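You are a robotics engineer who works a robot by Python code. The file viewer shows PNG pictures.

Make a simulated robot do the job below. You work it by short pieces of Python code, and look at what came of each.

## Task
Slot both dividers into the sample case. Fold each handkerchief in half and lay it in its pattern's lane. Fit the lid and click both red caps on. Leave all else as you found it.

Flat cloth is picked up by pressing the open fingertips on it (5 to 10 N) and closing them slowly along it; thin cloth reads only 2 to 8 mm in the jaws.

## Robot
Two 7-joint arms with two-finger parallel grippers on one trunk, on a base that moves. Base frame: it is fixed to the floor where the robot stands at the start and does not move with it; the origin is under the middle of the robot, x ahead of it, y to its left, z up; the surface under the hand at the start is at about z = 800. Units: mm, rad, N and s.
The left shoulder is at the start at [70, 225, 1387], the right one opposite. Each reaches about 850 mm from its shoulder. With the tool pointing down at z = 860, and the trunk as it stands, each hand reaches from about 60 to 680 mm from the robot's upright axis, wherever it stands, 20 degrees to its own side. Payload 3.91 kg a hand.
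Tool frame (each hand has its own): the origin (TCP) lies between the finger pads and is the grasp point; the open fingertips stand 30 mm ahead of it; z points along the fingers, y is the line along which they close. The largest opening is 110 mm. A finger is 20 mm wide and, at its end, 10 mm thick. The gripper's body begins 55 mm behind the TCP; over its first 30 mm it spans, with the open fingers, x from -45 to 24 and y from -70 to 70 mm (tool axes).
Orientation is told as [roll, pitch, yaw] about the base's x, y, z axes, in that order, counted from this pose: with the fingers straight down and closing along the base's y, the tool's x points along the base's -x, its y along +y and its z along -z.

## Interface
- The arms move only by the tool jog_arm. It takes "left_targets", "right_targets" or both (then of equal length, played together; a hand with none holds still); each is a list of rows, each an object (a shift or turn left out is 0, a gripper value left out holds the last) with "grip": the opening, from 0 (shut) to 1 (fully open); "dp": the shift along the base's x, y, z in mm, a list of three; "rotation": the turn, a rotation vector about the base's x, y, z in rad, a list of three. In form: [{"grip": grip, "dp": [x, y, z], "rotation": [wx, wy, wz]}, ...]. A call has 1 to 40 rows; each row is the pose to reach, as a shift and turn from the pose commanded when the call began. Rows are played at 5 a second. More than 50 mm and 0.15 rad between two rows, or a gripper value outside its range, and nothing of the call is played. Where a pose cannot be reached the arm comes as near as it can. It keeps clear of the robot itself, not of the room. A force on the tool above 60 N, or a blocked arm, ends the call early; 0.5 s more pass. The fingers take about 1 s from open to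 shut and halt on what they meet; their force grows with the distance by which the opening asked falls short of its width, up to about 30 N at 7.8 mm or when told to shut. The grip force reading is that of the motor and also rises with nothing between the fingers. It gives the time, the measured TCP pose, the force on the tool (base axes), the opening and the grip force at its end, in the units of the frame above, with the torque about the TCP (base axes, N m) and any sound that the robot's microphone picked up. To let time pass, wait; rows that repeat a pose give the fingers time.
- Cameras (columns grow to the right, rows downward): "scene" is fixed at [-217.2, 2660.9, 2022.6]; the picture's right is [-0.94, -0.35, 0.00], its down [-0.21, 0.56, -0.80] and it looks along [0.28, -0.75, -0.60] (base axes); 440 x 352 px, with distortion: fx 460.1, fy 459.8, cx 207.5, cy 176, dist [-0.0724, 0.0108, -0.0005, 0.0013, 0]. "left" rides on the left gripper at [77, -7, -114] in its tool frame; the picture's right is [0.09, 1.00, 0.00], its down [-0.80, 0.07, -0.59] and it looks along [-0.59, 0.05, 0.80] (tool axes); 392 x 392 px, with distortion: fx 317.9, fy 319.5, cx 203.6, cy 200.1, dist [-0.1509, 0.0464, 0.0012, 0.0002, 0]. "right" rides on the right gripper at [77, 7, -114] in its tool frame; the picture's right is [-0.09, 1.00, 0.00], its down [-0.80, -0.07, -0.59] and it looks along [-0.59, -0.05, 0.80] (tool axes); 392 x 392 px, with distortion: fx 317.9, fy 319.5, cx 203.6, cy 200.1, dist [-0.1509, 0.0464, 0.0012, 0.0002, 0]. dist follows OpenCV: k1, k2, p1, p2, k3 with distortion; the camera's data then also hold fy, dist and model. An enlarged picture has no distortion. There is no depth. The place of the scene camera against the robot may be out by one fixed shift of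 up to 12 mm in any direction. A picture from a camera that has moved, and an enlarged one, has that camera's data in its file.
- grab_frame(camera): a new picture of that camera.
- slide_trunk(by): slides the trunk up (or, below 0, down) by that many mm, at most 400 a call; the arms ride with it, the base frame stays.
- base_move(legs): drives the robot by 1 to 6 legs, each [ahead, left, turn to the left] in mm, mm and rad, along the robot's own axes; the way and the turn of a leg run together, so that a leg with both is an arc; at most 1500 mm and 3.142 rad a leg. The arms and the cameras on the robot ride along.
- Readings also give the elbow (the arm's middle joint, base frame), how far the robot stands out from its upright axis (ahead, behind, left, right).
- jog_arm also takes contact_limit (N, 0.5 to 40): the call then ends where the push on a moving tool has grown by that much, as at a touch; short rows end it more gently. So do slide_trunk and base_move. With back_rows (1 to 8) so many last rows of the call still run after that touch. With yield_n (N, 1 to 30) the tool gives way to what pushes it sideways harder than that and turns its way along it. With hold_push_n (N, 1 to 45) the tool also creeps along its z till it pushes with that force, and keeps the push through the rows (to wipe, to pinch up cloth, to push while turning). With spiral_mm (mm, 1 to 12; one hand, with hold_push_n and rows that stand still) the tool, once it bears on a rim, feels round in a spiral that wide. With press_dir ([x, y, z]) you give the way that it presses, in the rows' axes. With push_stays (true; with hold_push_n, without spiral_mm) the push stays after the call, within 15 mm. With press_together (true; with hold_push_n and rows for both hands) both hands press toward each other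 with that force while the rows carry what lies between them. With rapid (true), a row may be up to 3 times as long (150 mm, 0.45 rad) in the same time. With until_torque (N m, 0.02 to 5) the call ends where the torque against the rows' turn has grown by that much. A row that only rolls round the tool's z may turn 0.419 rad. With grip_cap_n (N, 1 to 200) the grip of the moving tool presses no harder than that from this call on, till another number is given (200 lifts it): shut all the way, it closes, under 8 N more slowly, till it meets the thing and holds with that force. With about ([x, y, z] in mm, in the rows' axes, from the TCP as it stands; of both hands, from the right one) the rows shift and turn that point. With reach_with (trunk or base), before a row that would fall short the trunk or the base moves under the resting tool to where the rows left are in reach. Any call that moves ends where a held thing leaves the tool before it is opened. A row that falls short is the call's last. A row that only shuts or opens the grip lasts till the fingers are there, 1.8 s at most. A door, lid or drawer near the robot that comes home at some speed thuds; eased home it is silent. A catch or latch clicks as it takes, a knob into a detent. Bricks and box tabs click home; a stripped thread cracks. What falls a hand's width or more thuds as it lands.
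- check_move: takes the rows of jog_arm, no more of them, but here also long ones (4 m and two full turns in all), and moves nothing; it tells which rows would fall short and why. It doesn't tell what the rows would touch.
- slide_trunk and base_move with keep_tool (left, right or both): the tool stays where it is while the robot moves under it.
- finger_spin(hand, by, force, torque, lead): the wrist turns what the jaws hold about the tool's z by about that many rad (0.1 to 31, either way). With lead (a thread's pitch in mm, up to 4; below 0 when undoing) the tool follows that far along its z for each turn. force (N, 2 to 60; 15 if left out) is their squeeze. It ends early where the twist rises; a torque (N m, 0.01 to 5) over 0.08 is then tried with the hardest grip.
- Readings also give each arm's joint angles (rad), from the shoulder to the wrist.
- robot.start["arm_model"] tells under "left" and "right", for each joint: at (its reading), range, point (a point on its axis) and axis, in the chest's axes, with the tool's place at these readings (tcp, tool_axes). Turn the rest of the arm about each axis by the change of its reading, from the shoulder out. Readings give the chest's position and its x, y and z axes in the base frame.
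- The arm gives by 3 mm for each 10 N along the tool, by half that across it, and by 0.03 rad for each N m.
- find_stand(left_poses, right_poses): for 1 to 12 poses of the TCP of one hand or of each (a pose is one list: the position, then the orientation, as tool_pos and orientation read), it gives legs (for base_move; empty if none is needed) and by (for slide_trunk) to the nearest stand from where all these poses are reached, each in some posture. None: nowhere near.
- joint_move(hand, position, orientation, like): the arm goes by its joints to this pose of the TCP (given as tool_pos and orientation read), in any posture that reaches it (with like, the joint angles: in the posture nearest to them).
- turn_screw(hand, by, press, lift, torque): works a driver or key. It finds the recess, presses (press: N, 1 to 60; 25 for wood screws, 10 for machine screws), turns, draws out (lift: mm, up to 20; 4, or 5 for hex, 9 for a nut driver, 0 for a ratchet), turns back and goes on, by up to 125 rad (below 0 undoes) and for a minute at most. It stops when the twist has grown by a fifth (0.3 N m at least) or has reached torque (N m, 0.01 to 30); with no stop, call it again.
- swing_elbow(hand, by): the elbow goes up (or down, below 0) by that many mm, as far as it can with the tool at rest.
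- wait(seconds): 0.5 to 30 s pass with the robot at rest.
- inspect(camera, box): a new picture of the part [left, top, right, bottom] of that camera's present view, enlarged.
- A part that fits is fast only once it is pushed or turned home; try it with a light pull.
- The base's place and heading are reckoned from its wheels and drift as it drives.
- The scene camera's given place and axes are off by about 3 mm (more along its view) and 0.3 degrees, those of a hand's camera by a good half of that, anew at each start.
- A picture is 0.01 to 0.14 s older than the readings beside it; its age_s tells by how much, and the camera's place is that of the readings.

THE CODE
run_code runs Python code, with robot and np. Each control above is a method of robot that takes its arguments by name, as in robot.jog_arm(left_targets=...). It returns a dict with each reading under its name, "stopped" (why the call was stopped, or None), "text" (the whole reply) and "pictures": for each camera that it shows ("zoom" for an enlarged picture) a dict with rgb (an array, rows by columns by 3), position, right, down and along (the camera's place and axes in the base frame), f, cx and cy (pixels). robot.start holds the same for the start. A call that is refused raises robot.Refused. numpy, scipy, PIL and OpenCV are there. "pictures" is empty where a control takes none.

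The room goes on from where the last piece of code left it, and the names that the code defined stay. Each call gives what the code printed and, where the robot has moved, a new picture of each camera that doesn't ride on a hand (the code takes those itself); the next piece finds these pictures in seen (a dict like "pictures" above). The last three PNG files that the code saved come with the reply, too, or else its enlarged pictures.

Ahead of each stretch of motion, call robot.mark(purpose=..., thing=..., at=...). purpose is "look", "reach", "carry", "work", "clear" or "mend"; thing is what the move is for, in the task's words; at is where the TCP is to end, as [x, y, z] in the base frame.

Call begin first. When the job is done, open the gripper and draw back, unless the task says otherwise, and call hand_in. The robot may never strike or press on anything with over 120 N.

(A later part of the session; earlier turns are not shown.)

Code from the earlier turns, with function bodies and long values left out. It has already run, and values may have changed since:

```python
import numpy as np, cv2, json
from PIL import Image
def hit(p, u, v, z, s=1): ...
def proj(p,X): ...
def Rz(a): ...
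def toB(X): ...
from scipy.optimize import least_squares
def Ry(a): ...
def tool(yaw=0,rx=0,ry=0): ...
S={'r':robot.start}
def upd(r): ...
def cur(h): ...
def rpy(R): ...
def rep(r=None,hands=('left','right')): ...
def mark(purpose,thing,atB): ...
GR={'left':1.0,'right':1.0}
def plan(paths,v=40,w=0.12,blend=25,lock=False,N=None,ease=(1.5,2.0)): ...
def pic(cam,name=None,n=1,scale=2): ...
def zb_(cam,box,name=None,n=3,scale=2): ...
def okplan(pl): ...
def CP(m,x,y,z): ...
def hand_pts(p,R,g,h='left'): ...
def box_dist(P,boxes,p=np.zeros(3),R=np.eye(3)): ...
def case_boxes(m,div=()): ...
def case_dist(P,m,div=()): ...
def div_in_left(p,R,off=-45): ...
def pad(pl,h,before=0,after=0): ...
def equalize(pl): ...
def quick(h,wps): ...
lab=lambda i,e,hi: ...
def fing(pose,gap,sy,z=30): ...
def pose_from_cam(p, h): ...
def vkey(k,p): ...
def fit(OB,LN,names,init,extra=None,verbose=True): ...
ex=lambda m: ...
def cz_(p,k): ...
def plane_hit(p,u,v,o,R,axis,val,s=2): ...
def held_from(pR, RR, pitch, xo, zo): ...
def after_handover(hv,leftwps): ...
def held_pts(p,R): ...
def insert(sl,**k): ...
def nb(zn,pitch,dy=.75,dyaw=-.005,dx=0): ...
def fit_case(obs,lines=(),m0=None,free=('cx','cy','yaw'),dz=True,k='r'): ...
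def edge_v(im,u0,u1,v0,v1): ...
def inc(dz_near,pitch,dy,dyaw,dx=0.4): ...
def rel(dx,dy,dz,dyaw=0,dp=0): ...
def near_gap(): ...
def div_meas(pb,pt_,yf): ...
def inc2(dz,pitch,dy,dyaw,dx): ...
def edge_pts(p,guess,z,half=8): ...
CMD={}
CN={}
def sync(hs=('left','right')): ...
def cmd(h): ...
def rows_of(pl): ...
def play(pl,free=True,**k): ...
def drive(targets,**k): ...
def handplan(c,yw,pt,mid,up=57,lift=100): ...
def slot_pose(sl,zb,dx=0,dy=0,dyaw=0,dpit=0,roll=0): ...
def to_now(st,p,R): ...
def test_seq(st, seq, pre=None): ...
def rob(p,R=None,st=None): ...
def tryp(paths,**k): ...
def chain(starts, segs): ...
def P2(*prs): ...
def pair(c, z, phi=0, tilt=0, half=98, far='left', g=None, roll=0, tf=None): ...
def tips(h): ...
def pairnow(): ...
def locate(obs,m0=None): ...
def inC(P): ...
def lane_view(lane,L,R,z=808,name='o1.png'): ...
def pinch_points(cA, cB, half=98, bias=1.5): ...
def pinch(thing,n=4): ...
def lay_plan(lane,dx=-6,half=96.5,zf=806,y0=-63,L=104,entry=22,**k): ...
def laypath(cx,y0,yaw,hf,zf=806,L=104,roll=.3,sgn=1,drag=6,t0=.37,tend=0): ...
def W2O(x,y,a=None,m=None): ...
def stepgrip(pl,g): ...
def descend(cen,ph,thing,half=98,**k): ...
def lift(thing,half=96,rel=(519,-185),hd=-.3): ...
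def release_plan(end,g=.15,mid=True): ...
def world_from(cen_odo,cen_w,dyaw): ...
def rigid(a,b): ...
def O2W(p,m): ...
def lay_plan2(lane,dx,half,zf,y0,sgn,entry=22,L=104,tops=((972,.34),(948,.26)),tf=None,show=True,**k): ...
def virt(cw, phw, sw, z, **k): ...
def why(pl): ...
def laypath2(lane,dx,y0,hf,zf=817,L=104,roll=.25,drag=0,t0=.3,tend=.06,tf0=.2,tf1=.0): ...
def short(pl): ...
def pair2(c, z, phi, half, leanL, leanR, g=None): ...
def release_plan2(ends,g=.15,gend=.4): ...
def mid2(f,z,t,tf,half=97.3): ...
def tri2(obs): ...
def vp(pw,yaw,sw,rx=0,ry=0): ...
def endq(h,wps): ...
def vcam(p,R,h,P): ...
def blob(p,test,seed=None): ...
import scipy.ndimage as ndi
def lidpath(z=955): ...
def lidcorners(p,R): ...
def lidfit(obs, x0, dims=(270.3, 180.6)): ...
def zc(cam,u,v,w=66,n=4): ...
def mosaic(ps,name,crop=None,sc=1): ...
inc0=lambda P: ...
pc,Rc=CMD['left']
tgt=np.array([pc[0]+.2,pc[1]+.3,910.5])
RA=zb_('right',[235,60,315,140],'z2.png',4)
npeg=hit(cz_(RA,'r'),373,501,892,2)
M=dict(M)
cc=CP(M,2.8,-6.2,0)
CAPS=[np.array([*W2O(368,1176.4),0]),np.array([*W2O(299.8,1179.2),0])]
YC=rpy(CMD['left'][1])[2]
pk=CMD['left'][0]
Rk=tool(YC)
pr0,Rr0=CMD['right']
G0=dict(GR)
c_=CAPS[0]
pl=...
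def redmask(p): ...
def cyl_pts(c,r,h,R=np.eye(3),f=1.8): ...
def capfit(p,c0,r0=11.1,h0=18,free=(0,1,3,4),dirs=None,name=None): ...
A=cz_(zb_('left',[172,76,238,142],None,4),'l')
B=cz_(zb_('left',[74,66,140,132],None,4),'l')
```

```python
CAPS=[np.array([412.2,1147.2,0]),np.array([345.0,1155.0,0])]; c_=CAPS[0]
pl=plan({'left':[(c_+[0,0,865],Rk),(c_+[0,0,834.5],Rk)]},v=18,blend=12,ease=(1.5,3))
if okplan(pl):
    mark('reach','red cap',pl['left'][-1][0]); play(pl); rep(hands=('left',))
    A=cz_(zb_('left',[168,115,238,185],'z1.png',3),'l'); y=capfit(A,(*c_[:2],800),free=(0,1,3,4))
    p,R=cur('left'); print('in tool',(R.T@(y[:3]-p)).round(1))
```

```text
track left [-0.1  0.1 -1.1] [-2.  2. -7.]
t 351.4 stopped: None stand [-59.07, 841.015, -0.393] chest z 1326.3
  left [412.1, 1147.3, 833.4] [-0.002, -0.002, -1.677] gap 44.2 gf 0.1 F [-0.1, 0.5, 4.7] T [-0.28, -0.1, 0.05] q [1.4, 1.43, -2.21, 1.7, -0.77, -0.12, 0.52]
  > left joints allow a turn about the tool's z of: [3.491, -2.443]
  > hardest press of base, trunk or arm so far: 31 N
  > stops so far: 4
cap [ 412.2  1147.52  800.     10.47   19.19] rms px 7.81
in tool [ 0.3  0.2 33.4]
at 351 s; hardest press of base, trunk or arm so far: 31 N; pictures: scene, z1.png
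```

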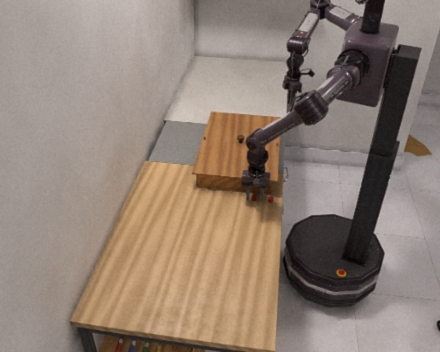

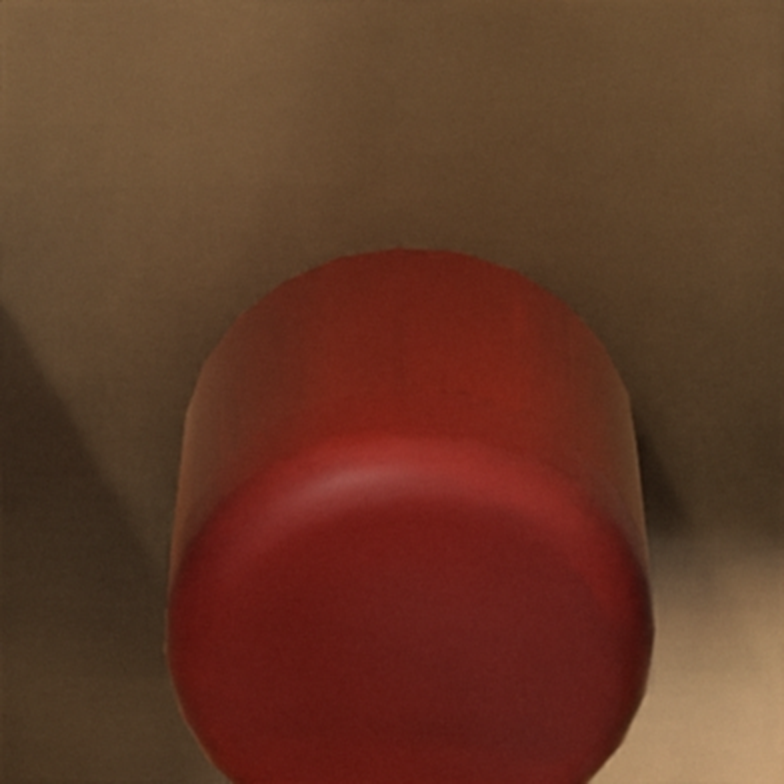

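```python
mark('work','red cap',CMD['left'][0]); play({'left':[CMD['left']+(0.,)]},free=False); rep(hands=('left',))
CZ0=cur('left')[0][2]-800
PEG=[CP(M,168.5,0,0)*[1,1,0],CP(M,-168.5,0,0)*[1,1,0]]; g_=PEG[0]
pl=plan({'left':[(c_+[0,0,925],Rk),(c_*.75+g_*.25+[0,0,942],Rk),(g_+[0,0,892+15+CZ0],Rk)]},v=32,blend=25,ease=(2,3)); print(short(pl))
print(np.array([inC(x[0])-[0,0,CZ0] for x in pl['left']]).round().T)
if okplan(pl) and 18<S['r']['left_finger_gap']<24:
    mark('carry','red cap',g_+[0,0,875.5+CZ0]); play(pl); rep(hands=('left',))
    A=cz_(zb_('left',[153,95,253,195],'z1.png',5),'l'); PS=zb_('scene',[175,110,241,163],'ps.png',4)
```

```text
track left [ 0.4  0.4 -0.7] [-2.  5. -4.]
t 352.6 stopped: None stand [-59.07, 841.015, -0.393] chest z 1326.4
  left [412.6, 1147.6, 833.4] [-0.005, -0.003, -1.677] gap 20.9 gf 29.3 F [-1.2, 0.3, 3.7] T [-0.28, -0.22, 0.04] q [1.4, 1.43, -2.21, 1.69, -0.77, -0.11, 0.51]
  > left joints allow a turn about the tool's z of: [3.491, -2.443]
  > hardest press of base, trunk or arm so far: 31 N
  > stops so far: 4
(18, True, [])
[[-92. -92. -93. -85. -65. -45. -25.  -4.  16.  36.  57.  77.  97. 118. 138. 155. 165. 168.]
 [314. 314. 313. 304. 280. 256. 232. 207. 183. 159. 134. 110.  85.  61.  36.  16.   4.  -0.]
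 [  8.  32.  64.  91.  99. 104. 108. 108. 108. 108. 108. 108. 108. 107. 107. 107. 107. 107.]]
   track left [ 3.7 -2.  -1.2] [ 0.  2. -1.]
t 356.8 stopped: None stand [-59.07, 841.015, -0.393] chest z 1325.5
  left [646.5, 808.8, 939.2] [-0.002, -0.0, -1.672] gap 20.9 gf 30.0 F [-0.3, 0.2, 2.4] T [-0.22, -0.05, 0.01] q [1.42, 0.04, -2.37, 0.25, -1.13, 0.71, 0.74]
  > left joints allow a turn about the tool's z of: [4.014, -2.269]
  > hardest press of base, trunk or arm so far: 31 N
  > stops so far: 4
at 357 s; hardest press of base, trunk or arm so far: 31 N; pictures: scene, z1.png, ps.png
```

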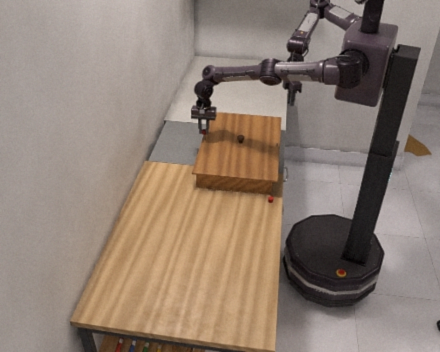

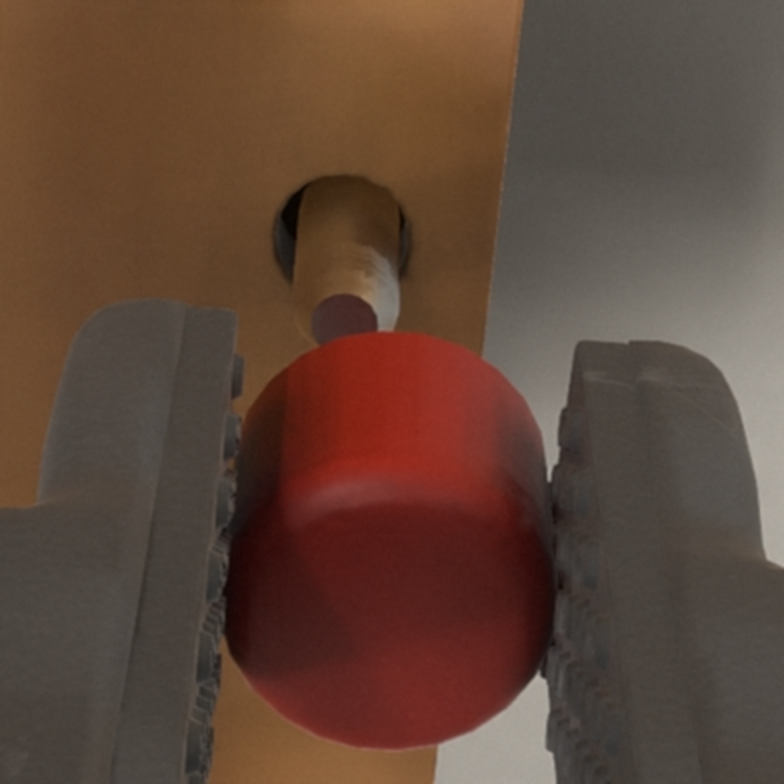

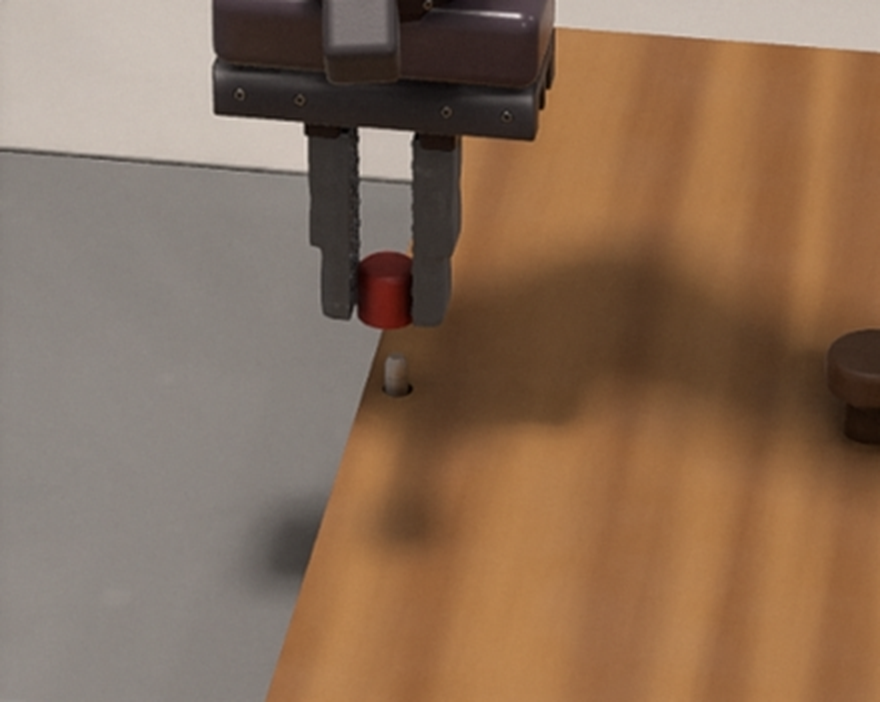

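```python
def heldcap(A,left,right,front,back,z0):
    # extreme pixels (2x) of the cap's outline: u min, u max, v min, v max
    p,R=cur('left')
    def res(x):
        uv=(proj(A,cyl_pts(np.array([x[0],x[1],z0]),x[2],x[3]))+.5)*2-.5
        return np.array([uv[:,0].min()-left,uv[:,0].max()-right,uv[:,1].min()-front,uv[:,1].max()-back])
    r=least_squares(res,[p[0],p[1],10.9,19.]); c=np.array([r.x[0],r.x[1],z0]); print('cap',c.round(1),'r,h',r.x[2:].round(1),'in tool',(R.T@(c-p)).round(2)); return c
p,R=cur('left'); cap=heldcap(A,224,554,331,748,p[2]-CZ0)
for z in (891,892,893,894): print(z,hit(A,345,323,z,2).round(1))
print('hole',hit(A,342,234,875.6,2).round(1),'peg at lid',hit(A,349,234,875.6,2).round(1), 'front of peg at lid',hit(A,349,176,875.6,2).round(1))
print('dia',np.linalg.norm(hit(A,292,290,886,2)-hit(A,401,300,886,2)),np.linalg.norm(hit(A,312,323,892,2)-hit(A,378,323,892,2)))
sc=cz_(PS,'s'); print('scene peg top',plane_hit(sc,396,356,np.zeros(3),np.eye(3),1,863.7).round(1),'cap bottom',plane_hit(sc,385,313,np.zeros(3),np.eye(3),1,863.7).round(1),'hole',plane_hit(sc,397,390,np.zeros(3),np.eye(3),1,863.7).round(1))
```

```text
cap [645.7 809.7 905.8] r,h [10.4 20. ] in tool [ 0.79 -0.81 33.4 ]
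891 [642.4 813.8 891. ]
892 [642.4 814.2 892. ]
893 [642.4 814.7 893. ]
894 [642.5 815.2 894. ]
hole [641.8 814.1 875.6] peg at lid [642.4 814.1 875.6] front of peg at lid [642.5 818.8 875.6]
dia 8.164553834766707 4.787352869026979
scene peg top [625.6 863.7 890.9] cap bottom [629.5 863.7 908.3] hole [625.3 863.7 876.7]
at 357 s; hardest press of base, trunk or arm so far: 31 N; pictures: none, as the robot has not moved
```

```python
sync(['left']); p,R=CMD['left']; tg=np.array([p[0]-3.5,p[1]+5.0,895.5+CZ0]); TG=tg.copy()
pl=plan({'left':[(np.array([*tg[:2],p[2]-5]),Rk),(tg,Rk)]},v=5,blend=3,ease=(1.5,2))
play(pl,free=False); rep(hands=('left',)); print('left to go',(TG-cur('left')[0]).round(1))
A=cz_(zb_('left',[153,95,253,195],'z1.png',4),'l'); PS=zb_('scene',[175,110,241,163],'ps.png',4)
```

```text
track left [-0.4 -0.1 -0.4] [ 0.  0. -2.]
t 358.2 stopped: None stand [-59.07, 841.015, -0.393] chest z 1325.9
  left [642.6, 813.7, 928.5] [0.0, 0.0, -1.672] gap 20.9 gf 30.1 F [0.7, 0.1, 3.6] T [-0.13, -0.03, 0.09] q [1.44, 0.1, -2.31, 0.37, -1.1, 0.62, 0.77]
  > left joints allow a turn about the tool's z of: [4.014, -2.269]
  > hardest press of base, trunk or arm so far: 31 N
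  > stops so far: 4
left to go [0.4 0.1 0.4]
at 358 s; hardest press of base, trunk or arm so far: 31 N; pictures: scene, z1.png, ps.png
```

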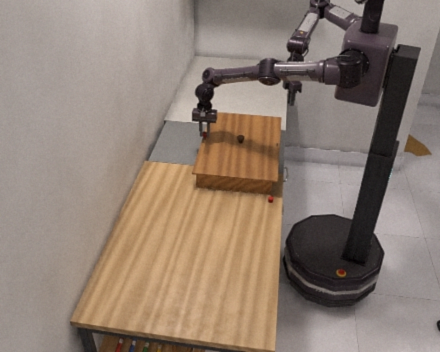

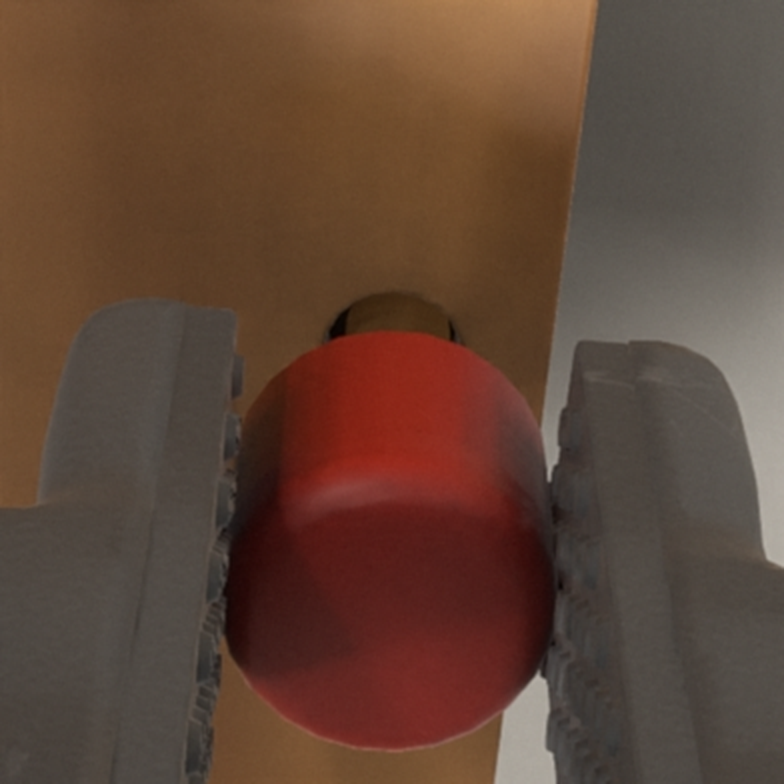

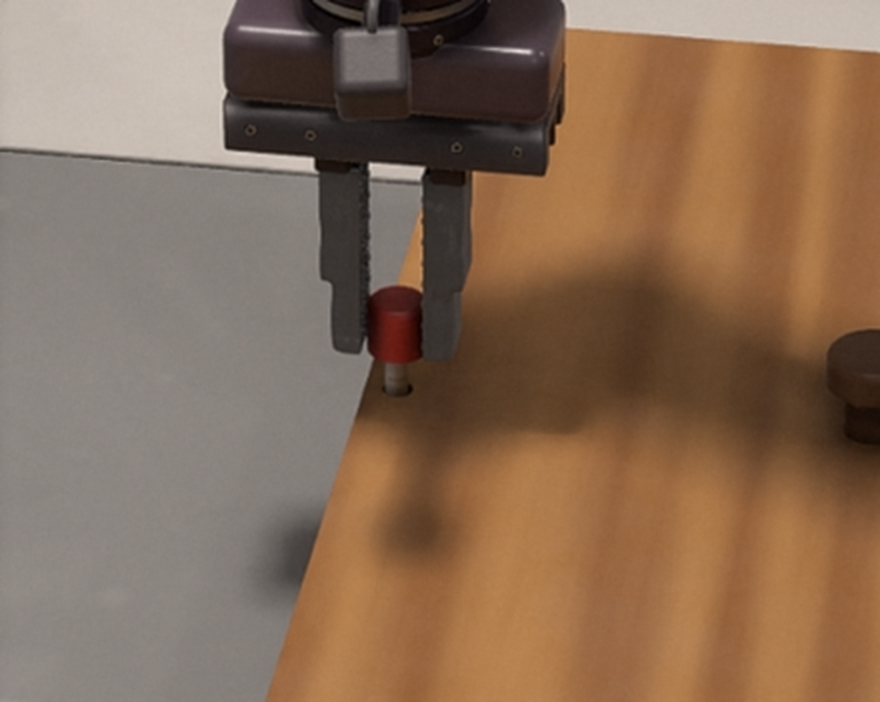

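```python
pc,Rc=CMD['left']; tgt=np.array([TG[0],TG[1],907.5])
pl={'left':[(pc+(tgt-pc)*f,Rc,0.) for f in np.linspace(.1,1,10)]}
mark('work','red cap',tgt); r=play(pl,free=False,contact_limit=8); rep(hands=('left',)); print('cap bottom',cur('left')[0][2]-CZ0)
A=cz_(zb_('left',[153,95,253,195],'z1.png',3),'l'); PS=zb_('scene',[175,110,241,163],'ps.png',4)
```

```text
t 360.8 stopped: stopped in row 10 (left hand): the force on the tool changed by as much as was asked; the commanded pose now lies on the row's line, as far along as the tool got stand [-59.07, 841.015, -0.393] chest z 1325.8
  left [643.6, 813.6, 913.7] [-0.002, -0.0, -1.672] gap 20.9 gf 29.7 F [-1.3, 1.8, 3.0] T [-0.46, -0.22, 0.07] q [1.4, 0.06, -2.41, 0.3, -1.03, 0.71, 0.82]
  > left joints allow a turn about the tool's z of: [4.014, -2.094]
  > hardest press of base, trunk or arm so far: 31 N
  > stops so far: 4
  > stopped in row 10 (left hand): the force on the tool changed by as much as was asked; the commanded pose now lies on the row's line, as far along as the tool got
cap bottom 880.3000000000001
at 361 s; hardest press of base, trunk or arm so far: 31 N; pictures: scene, z1.png, ps.png
```

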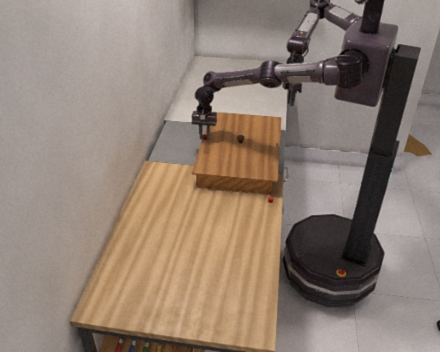

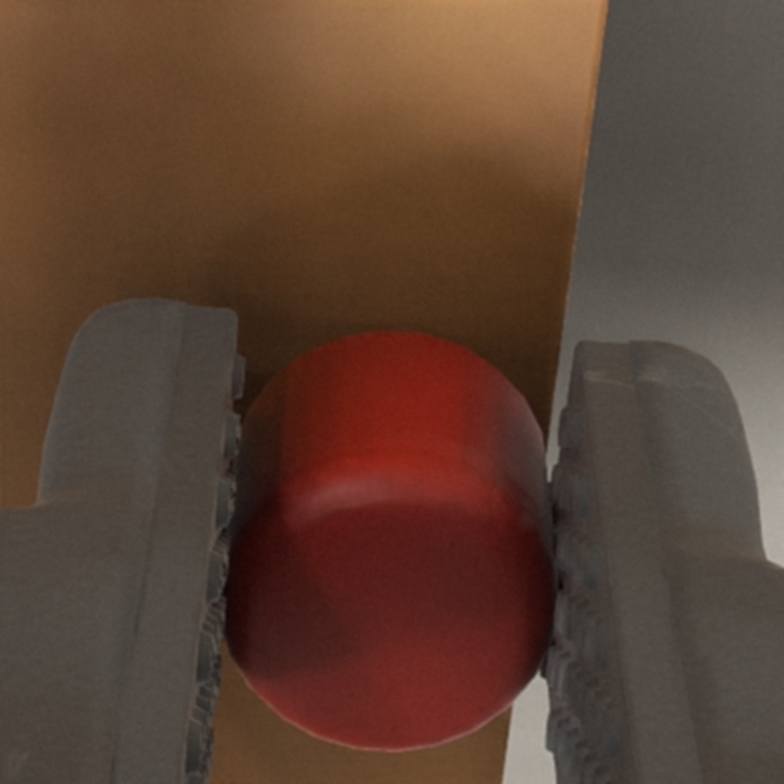

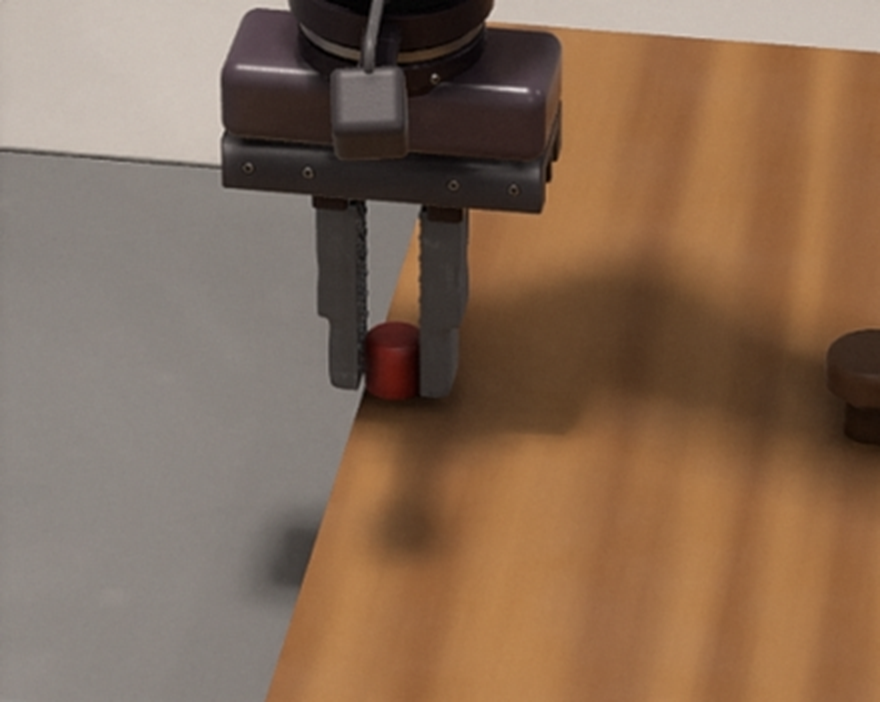

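```python
c=CMD['left']; r=play({'left':[c+(0.,)]*6},hold_push_n=25); rep(hands=('left',)); print('cap bottom',cur('left')[0][2]-CZ0)
A=cz_(zb_('left',[153,95,253,195],'z1.png',3),'l'); PS=zb_('scene',[175,110,241,163],'ps.png',4)
```

```text
t 362.2 stopped: None stand [-59.168, 841.035, -0.393] chest z 1326.0
  left [643.1, 813.7, 912.4] [0.004, -0.002, -1.67] gap 20.9 gf 30.2 F [-3.5, 3.8, 25.5] T [-0.45, 0.05, 0.06] q [1.38, 0.04, -2.48, 0.27, -0.98, 0.77, 0.87]
  > left joints allow a turn about the tool's z of: [4.014, -2.094]
  > heard: snap
  > hardest press of base, trunk or arm so far: 31 N
  > stops so far: 4
cap bottom 879.0
at 362 s; hardest press of base, trunk or arm so far: 31 N; pictures: scene, z1.png, ps.png
```

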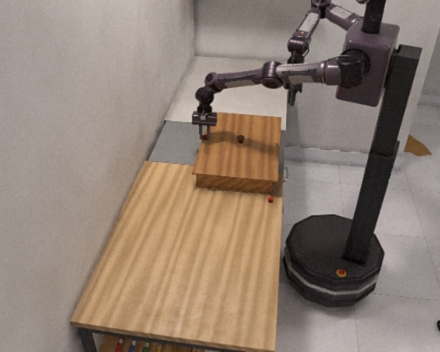

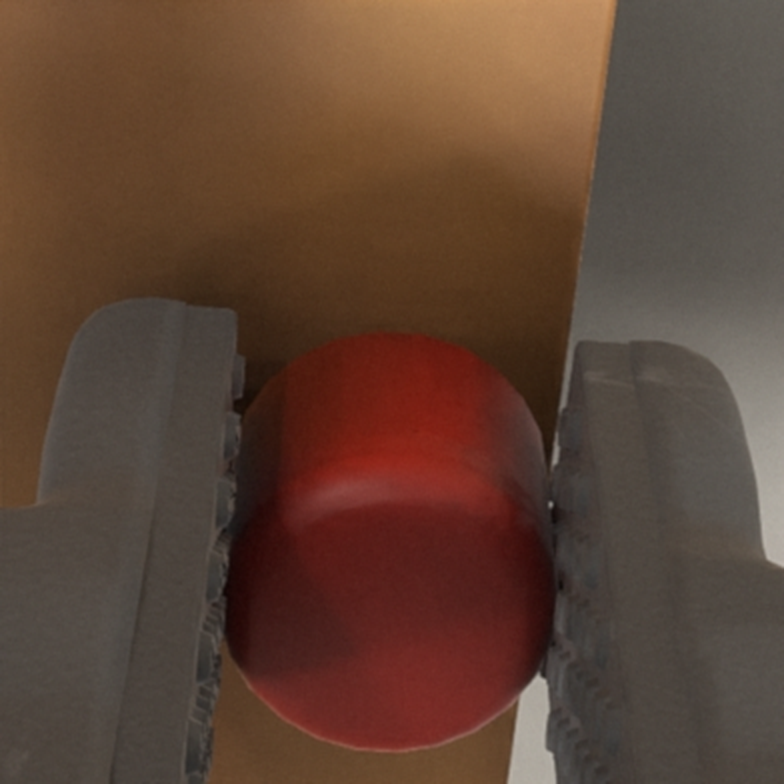

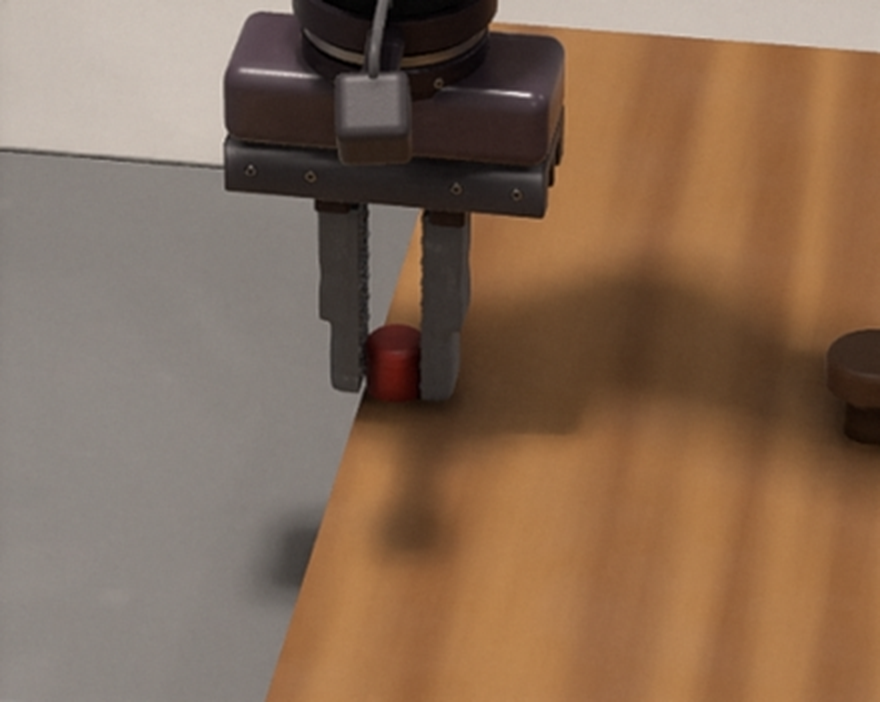

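```python
def up(dz,n=3,g=0.):
    r=upd(robot.jog_arm(left_targets=[{'grip':g,'dp':[0,0,float(dz*f)]} for f in list(np.linspace(1/n,1,n))])); print('z',cur('left')[0][2].round(1),'F',toB(r['left_ft_force']).round(1),r['stopped'],[l for l in r['text'].split('\n') if 'heard' in l]); return r
mark('work','red cap',cur('left')[0]+[0,0,1]); r=up(8.5)
```

```text
z 912.4 F [-2.2  3.  10.2] None []
at 363 s; hardest press of base, trunk or arm so far: 31 N; pictures: scene
```

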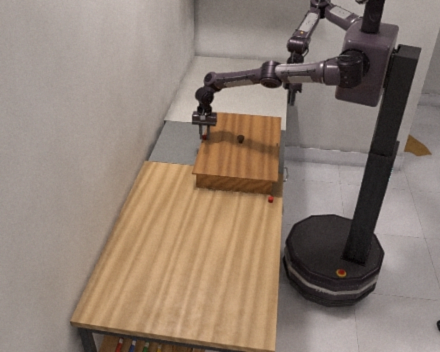

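```python
r=up(8.0); rep(hands=('left',)); PS=zb_('scene',[175,110,241,163],'ps.png',4)
```

```text
z 912.4 F [-1.6  2.  -6.1] None []
t 363.8 stopped: None stand [-59.07, 841.015, -0.393] chest z 1325.6
  left [643.2, 813.6, 912.4] [0.0, 0.0, -1.672] gap 20.9 gf 30.1 F [-1.6, 2.0, -6.1] T [-0.47, -0.22, 0.07] q [1.4, 0.07, -2.37, 0.32, -1.05, 0.68, 0.8]
  > left joints allow a turn about the tool's z of: [4.014, -2.269]
  > hardest press of base, trunk or arm so far: 31 N
  > stops so far: 4
at 364 s; hardest press of base, trunk or arm so far: 31 N; pictures: scene, ps.png
```

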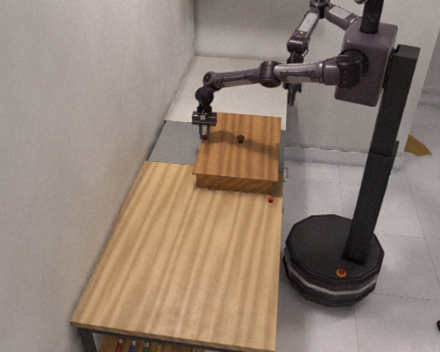

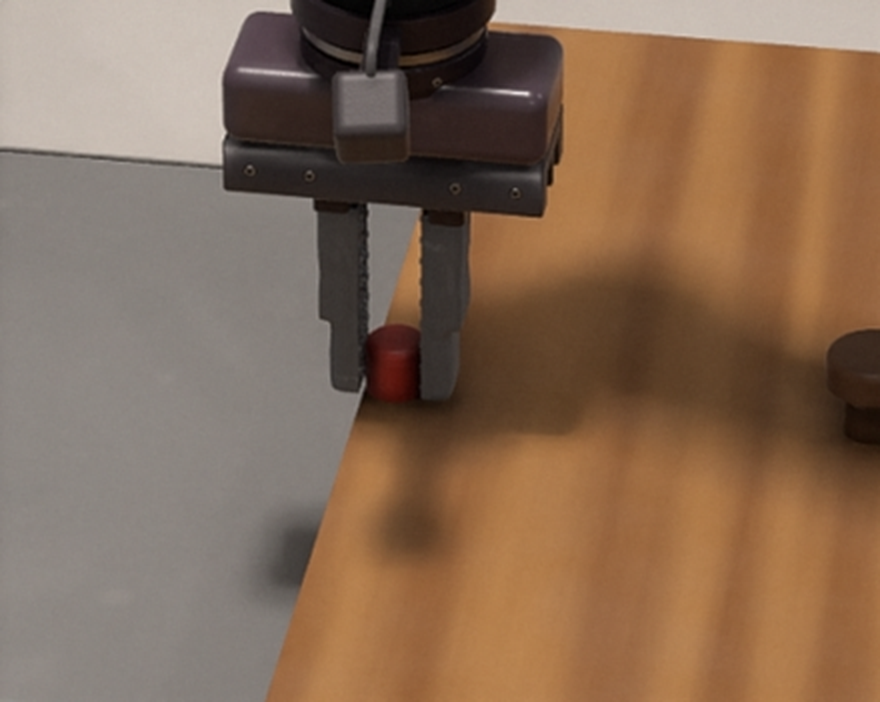

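```python
p,R=cur('left'); CMD['left']=(p+[.8,-1,3.8],tool(YC)); CN['left']=1; c_=CAPS[1]
G0=dict(GR); GR['left']=.4
pl=plan({'left':[(p+[-2,2,38],Rk,.4),(np.array([*(p[:2]*.12+c_[:2]*.88),945]),Rk),(c_+[0,0,890],Rk),(c_+[0,0,835],Rk)]},v=33,blend=22,ease=(2,4.5)); GR.update(G0)
pl['left']=[CMD['left']+(.4,)]+pl['left']; print(short(pl))
print(np.array([inC(x[0])-[0,0,30] for x in pl['left']]).round().T)
if okplan(pl):
    mark('reach','red cap',c_+[0,0,835]); play(pl); rep(hands=('left',))
    A=cz_(zb_('left',[153,105,253,205],'z1.png',3),'l'); y=capfit(A,(*c_[:2],800),free=(0,1,3,4))
    p,R=cur('left'); print('in tool',(R.T@(y[:3]-p)).round(1)); PS=zb_('scene',[175,110,305,214],'ps.png',4)
```

```text
(22, True, [])
[[ 169.  168.  165.  143.  121.   98.   75.   53.   30.    7.  -15.  -38.  -61.  -84. -106. -127. -144. -157. -160. -160. -160. -160.]
 [   2.    3.    6.   27.   48.   70.   91.  113.  134.  156.  177.  199.  220.  242.  263.  283.  299.  312.  315.  315.  315.  315.]
 [  86.   90.  113.  120.  120.  119.  119.  118.  118.  117.  117.  117.  116.  116.  115.  105.   83.   60.   36.   19.    8.    5.]]
   track left [-3.9  3.1  1.4] [-2.  2. -2.]
t 370.3 stopped: None stand [-59.07, 841.015, -0.393] chest z 1325.9
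  left [341.1, 1158.1, 836.4] [-0.002, -0.002, -1.672] gap 43.9 gf 0.1 F [1.3, 2.6, 2.8] T [-0.63, 0.15, 0.09] q [1.3, 1.61, -2.18, 1.9, -0.72, -0.24, 0.46]
  > left joints allow a turn about the tool's z of: [3.316, -2.443]
  > hardest press of base, trunk or arm so far: 31 N
  > stops so far: 4
cap [ 344.24 1156.01  800.     10.19   20.68] rms px 2.02
in tool [-1.7  3.4 36.4]
at 370 s; hardest press of base, trunk or arm so far: 31 N; pictures: scene, z1.png, ps.png
```

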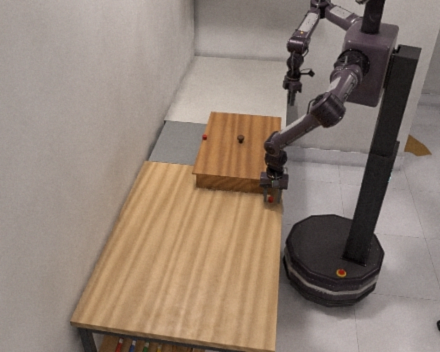

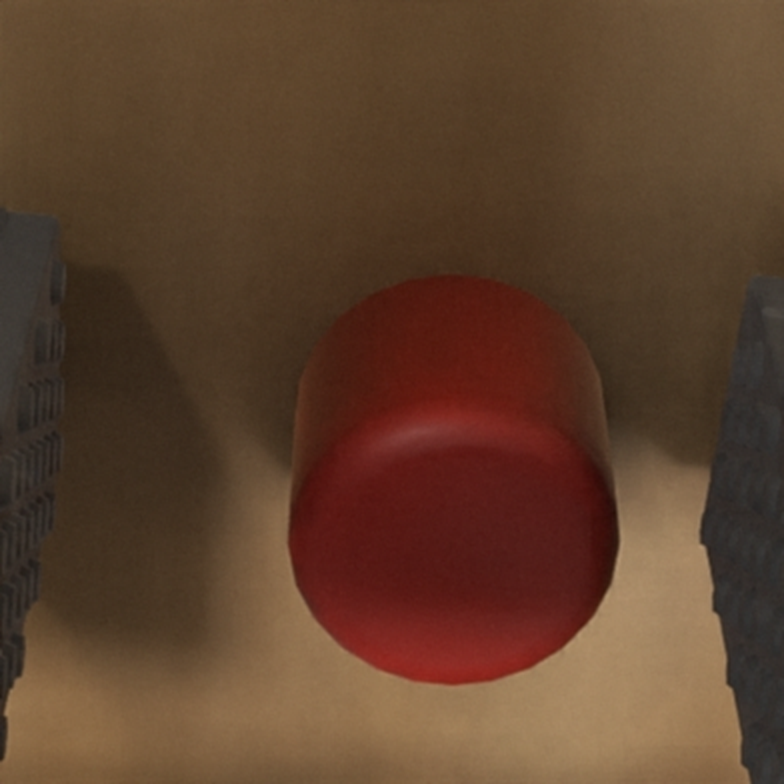

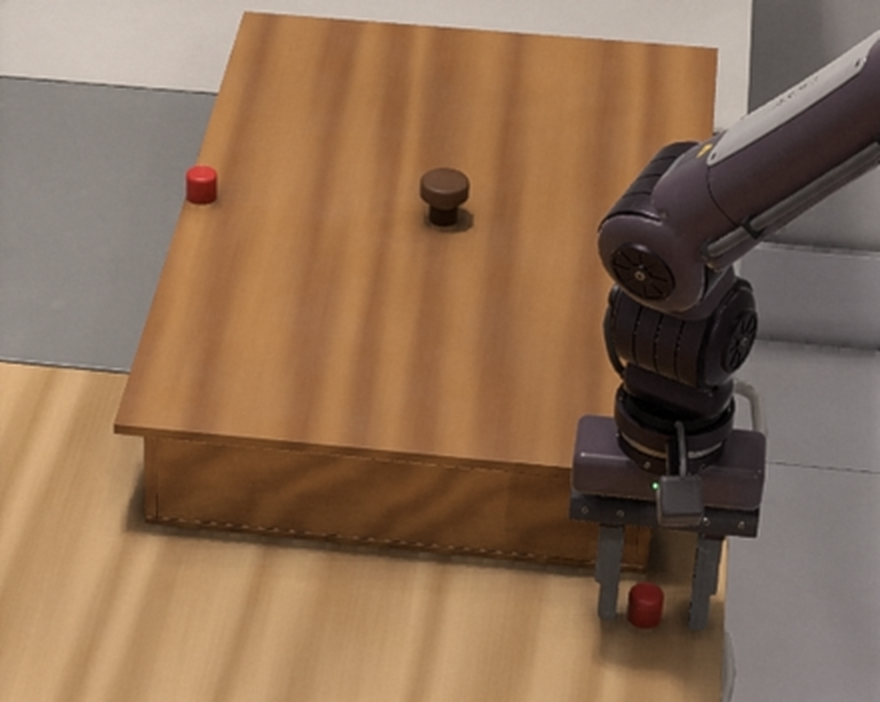

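```python
sync(['left']); c_=np.array([344.7,1155.5,0])
pl={'left':[(CMD['left'][0]*.4+(c_+[0,0,833.8])*.6,Rk,.4),(c_+[0,0,833.8],Rk,.4),(c_+[0,0,833.8],Rk,0.)]}
mark('work','red cap',c_+[0,0,834]); play(pl,free=False); rep(hands=('left',))
CZ0=cur('left')[0][2]-800; g_=np.array([*npeg[:2],0])+[0,-.3,0]
pl=plan({'left':[(c_+[0,0,925],Rk),(c_*.75+g_*.25+[0,0,942],Rk),(g_+[0,0,892+16+CZ0],Rk)]},v=32,blend=25,ease=(2,3)); print(short(pl))
print(np.array([inC(x[0])-[0,0,CZ0] for x in pl['left']]).round().T)
if okplan(pl) and 18<S['r']['left_finger_gap']<24:
    mark('carry','red cap',g_+[0,0,878+CZ0]); play(pl); rep(hands=('left',))
    A=cz_(zb_('left',[153,95,253,195],'z1.png',5),'l'); PS=zb_('scene',[245,115,311,168],'ps.png',4)
```

```text
track left [-0.4 -0.4  0.9] [-2. -3. -1.]
t 371.9 stopped: None stand [-59.07, 841.015, -0.393] chest z 1325.9
  left [344.3, 1155.1, 834.7] [0.003, -0.002, -1.672] gap 20.8 gf 29.6 F [0.1, 2.4, 6.0] T [-0.47, 0.06, 0.07] q [1.3, 1.6, -2.18, 1.89, -0.71, -0.24, 0.47]
  > left joints allow a turn about the tool's z of: [3.491, -2.443]
  > hardest press of base, trunk or arm so far: 31 N
  > stops so far: 4
(16, True, [])
[[-161. -161. -161. -161. -162. -162. -163. -164. -165. -165. -166. -167. -168. -168. -169. -169.]
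 [ 315.  315.  315.  307.  280.  251.  221.  191.  162.  132.  102.   73.   43.   18.    3.   -2.]
 [   8.   30.   60.   87.   98.  104.  107.  107.  108.  108.  108.  108.  108.  108.  108.  108.]]
   track left [ 0.2 -0.4  0.4] [-2. -3. -1.]
t 375.6 stopped: None stand [-59.07, 841.015, -0.393] chest z 1325.7
  left [307.2, 840.4, 943.1] [0.003, -0.002, -1.672] gap 20.8 gf 29.7 F [-1.6, 1.2, 3.2] T [-0.36, -0.14, 0.05] q [1.46, 0.73, -1.9, 2.13, -1.26, -0.28, 1.66]
  > left joints allow a turn about the tool's z of: [4.887, -1.396]
  > hardest press of base, trunk or arm so far: 31 N
  > stops so far: 4
at 376 s; hardest press of base, trunk or arm so far: 31 N; pictures: scene, z1.png, ps.png
```

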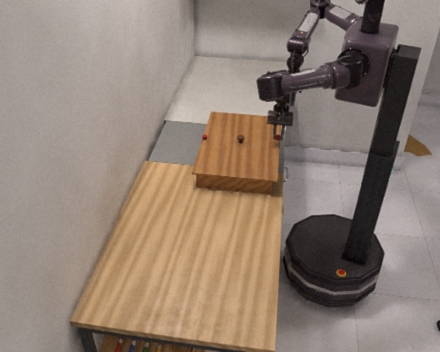

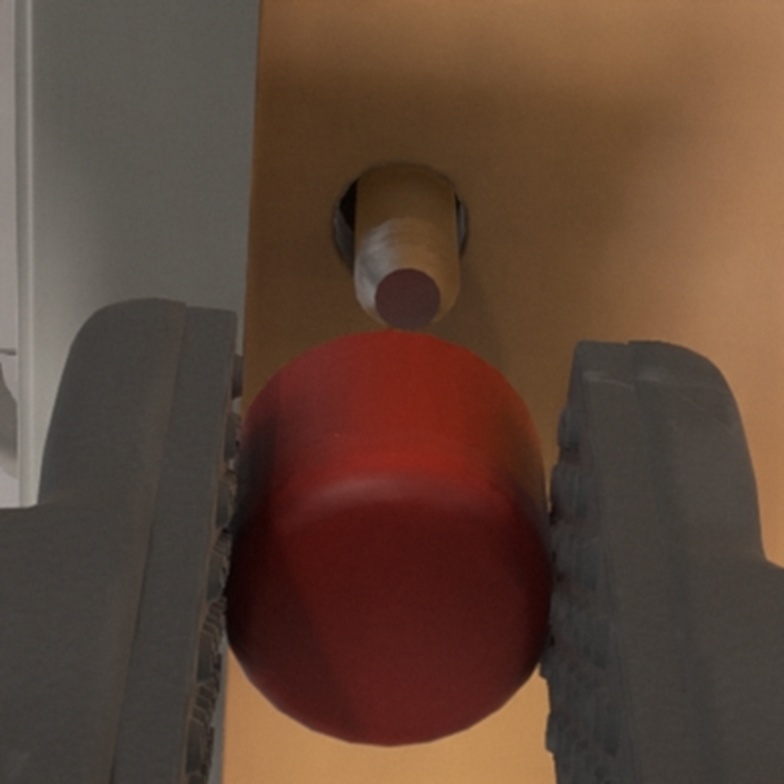

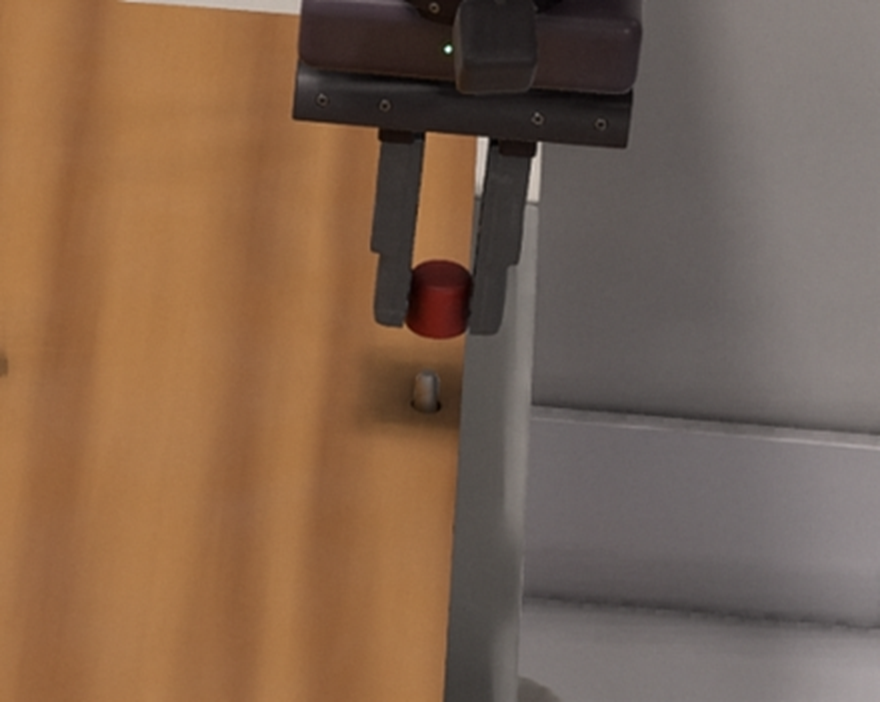

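```python
p,R=cur('left'); cap=heldcap(A,226,552,329,745,p[2]-CZ0)
for z in (891,892,893): print(z,hit(A,407.5,298,z,2).round(1))
print('hole',hit(A,401,221,875.6,2).round(1),'peg at lid',hit(A,407,221,875.6,2).round(1),'front',hit(A,407,164,875.6,2).round(1))
sc=cz_(PS,'s'); yy=867.7; print('scene peg top',plane_hit(sc,427,375,np.zeros(3),np.eye(3),1,yy).round(1),'cap bottom',plane_hit(sc,437,324,np.zeros(3),np.eye(3),1,yy).round(1),'hole',plane_hit(sc,426,406,np.zeros(3),np.eye(3),1,yy).round(1))
```

```text
cap [306.5 840.7 908.4] r,h [10.4 20.4] in tool [ 0.23 -0.82 34.7 ]
891 [307.9 845.3 891. ]
892 [307.9 845.8 892. ]
893 [307.9 846.3 893. ]
hole [307.5 844.9 875.6] peg at lid [308.  844.9 875.6] front [308.  849.6 875.6]
scene peg top [289.3 867.7 890. ] cap bottom [287.7 867.7 910.9] hole [288.5 867.7 877.2]
at 376 s; hardest press of base, trunk or arm so far: 31 N; pictures: none, as the robot has not moved
```

```python
sync(['left']); p,R=CMD['left']; tg=np.array([p[0]+1.5,p[1]+5.2,895.5+CZ0]); TG=tg.copy()
pl=plan({'left':[(np.array([*tg[:2],p[2]-5]),Rk),(tg,Rk)]},v=5,blend=3,ease=(1.5,2))
play(pl,free=False); e=TG-cur('left')[0]; print('left to go',e.round(1))
if np.linalg.norm(e[:2])<1.2:
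    pc,Rc=CMD['left']; tgt=np.array([TG[0]+e[0]*.4,TG[1]+e[1]*.4,875+CZ0])
    pl={'left':[(pc+(tgt-pc)*f,Rc,0.) for f in np.linspace(.12,1,8)]}
    mark('work','red cap',tgt+[0,0,3]); r=play(pl,free=False,contact_limit=8); rep(hands=('left',)); zb=cur('left')[0][2]-CZ0; print('cap bottom',zb)
    if zb<883:
        c=CMD['left']; r=play({'left':[c+(0.,)]*6},hold_push_n=25); rep(hands=('left',)); print('cap bottom',cur('left')[0][2]-CZ0)
A=cz_(zb_('left',[153,95,253,195],'z1.png',3),'l'); PS=zb_('scene',[245,115,311,168],'ps.png',4)
```

```text
track left [-0.1 -0.5  0.4] [-2. -3. -1.]
left to go [ 0.1  0.5 -0.4]
t 379.0 stopped: stopped in row 8 (left hand): the force on the tool changed by as much as was asked; the commanded pose now lies on the row's line, as far along as the tool got stand [-59.07, 841.015, -0.393] chest z 1325.7
  left [308.4, 845.5, 914.8] [0.003, -0.002, -1.672] gap 20.8 gf 29.9 F [-2.4, 1.0, 3.6] T [-0.24, -0.4, -0.06] q [1.4, 0.74, -1.93, 2.08, -1.2, -0.34, 1.59]
  > left joints allow a turn about the tool's z of: [4.712, -1.396]
  > hardest press of base, trunk or arm so far: 31 N
  > stops so far: 4
  > stopped in row 8 (left hand): the force on the tool changed by as much as was asked; the commanded pose now lies on the row's line, as far along as the tool got
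cap bottom 880.0999999999999
t 380.4 stopped: None stand [-59.07, 841.015, -0.393] chest z 1325.8
  left [308.7, 845.7, 913.4] [0.005, 0.002, -1.668] gap 20.8 gf 31.1 F [-0.4, 5.2, 22.3] T [-0.24, -0.13, 0.0] q [1.4, 0.73, -1.93, 2.07, -1.21, -0.34, 1.59]
  > left joints allow a turn about the tool's z of: [4.712, -1.396]
  > heard: snap
  > hardest press of base, trunk or arm so far: 31 N
  > stops so far: 4
cap bottom 878.6999999999999
at 380 s; hardest press of base, trunk or arm so far: 31 N; pictures: scene, z1.png, ps.png
```

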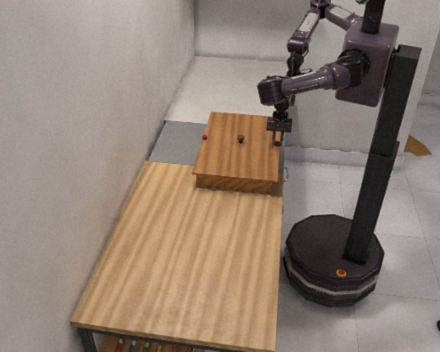

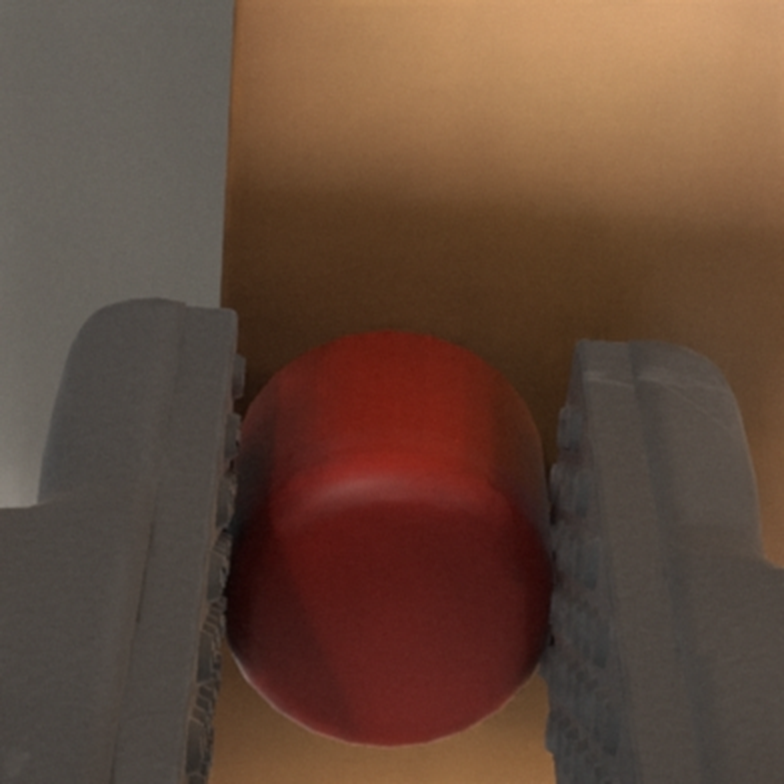

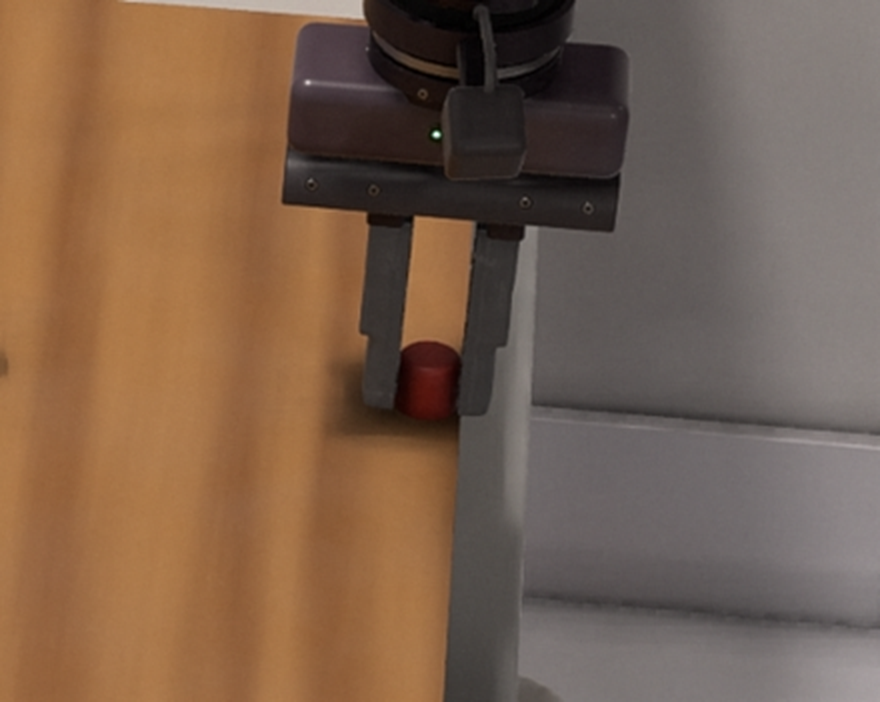

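```python
f0=toB(S['r']['left_ft_force'])[2]; mark('work','red cap',cur('left')[0]+[0,0,1]); r=up(9.0); f1=toB(r['left_ft_force'])[2]
k=(f0-f1)/9.0; more=(f1+4.5)/k; print(k,more)
if 1<more<9: r=up(more,2)
rep(hands=('left',))
```

```text
z 913.4 F [-0.   1.7 -0.4] None []
2.522222222222222 1.6255506607929515
z 913.5 F [-0.7  0.1 -6.1] None []
t 381.7 stopped: None stand [-59.09, 840.917, -0.393] chest z 1325.5
  left [308.8, 845.6, 913.5] [0.002, 0.003, -1.668] gap 20.8 gf 29.8 F [-0.7, 0.1, -6.1] T [-0.28, -0.21, -0.01] q [1.4, 0.73, -1.93, 2.07, -1.21, -0.34, 1.6]
  > left joints allow a turn about the tool's z of: [4.712, -1.396]
  > hardest press of base, trunk or arm so far: 31 N
  > stops so far: 4
at 382 s; hardest press of base, trunk or arm so far: 31 N; pictures: scene
```

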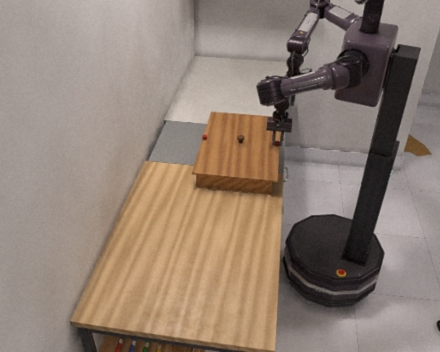

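```python
p,R=cur('left'); CMD['left']=(p+[0,0,2.5],tool(YC)); CN['left']=1
G0=dict(GR); GR['left']=.7
pl=plan({'left':[(p+[0,0,55],Rk,.7),(p+Rz(M['yaw'])@[-45,150,105],Rk,.7)]},v=30,blend=25,ease=(2,3)); GR.update(G0)
pl['left']=[CMD['left']+(.7,)]+pl['left']; pl['right']=[CMD['right']+(.7,)]*len(pl['left'])
if okplan(pl):
    mark('clear','red cap',pl['left'][-1][0]); play(pl); rep()
PS=zb_('scene',[180,100,310,204],'z1.png',4); F1=zb_('scene',[175,110,241,163],None,4); F2=zb_('scene',[245,115,311,168],None,4)
Image.fromarray(np.hstack([F1['rgb'],F2['rgb']])).resize((1320,528),Image.LANCZOS).save('z2.png'); PS2=pic('scene','ps.png',3)
```

```text
NOT OK 11 left hand would fall short: row 9, 10, 11 (row 9: joint 4, 5 at its end (1 is at the shoulder); short by 9.0 mm and 0.0 rad; the last pose is in reach with the trunk moved by 50.0 mm; with reach_with the robot looks for a place from which the rows are in reach) {'left': [282.0, 982.0, 1013.0], 'right': [240.0, 622.0, 1006.0]}
at 382 s; hardest press of base, trunk or arm so far: 31 N; pictures: scene, z1.png, z2.png, ps.png
```

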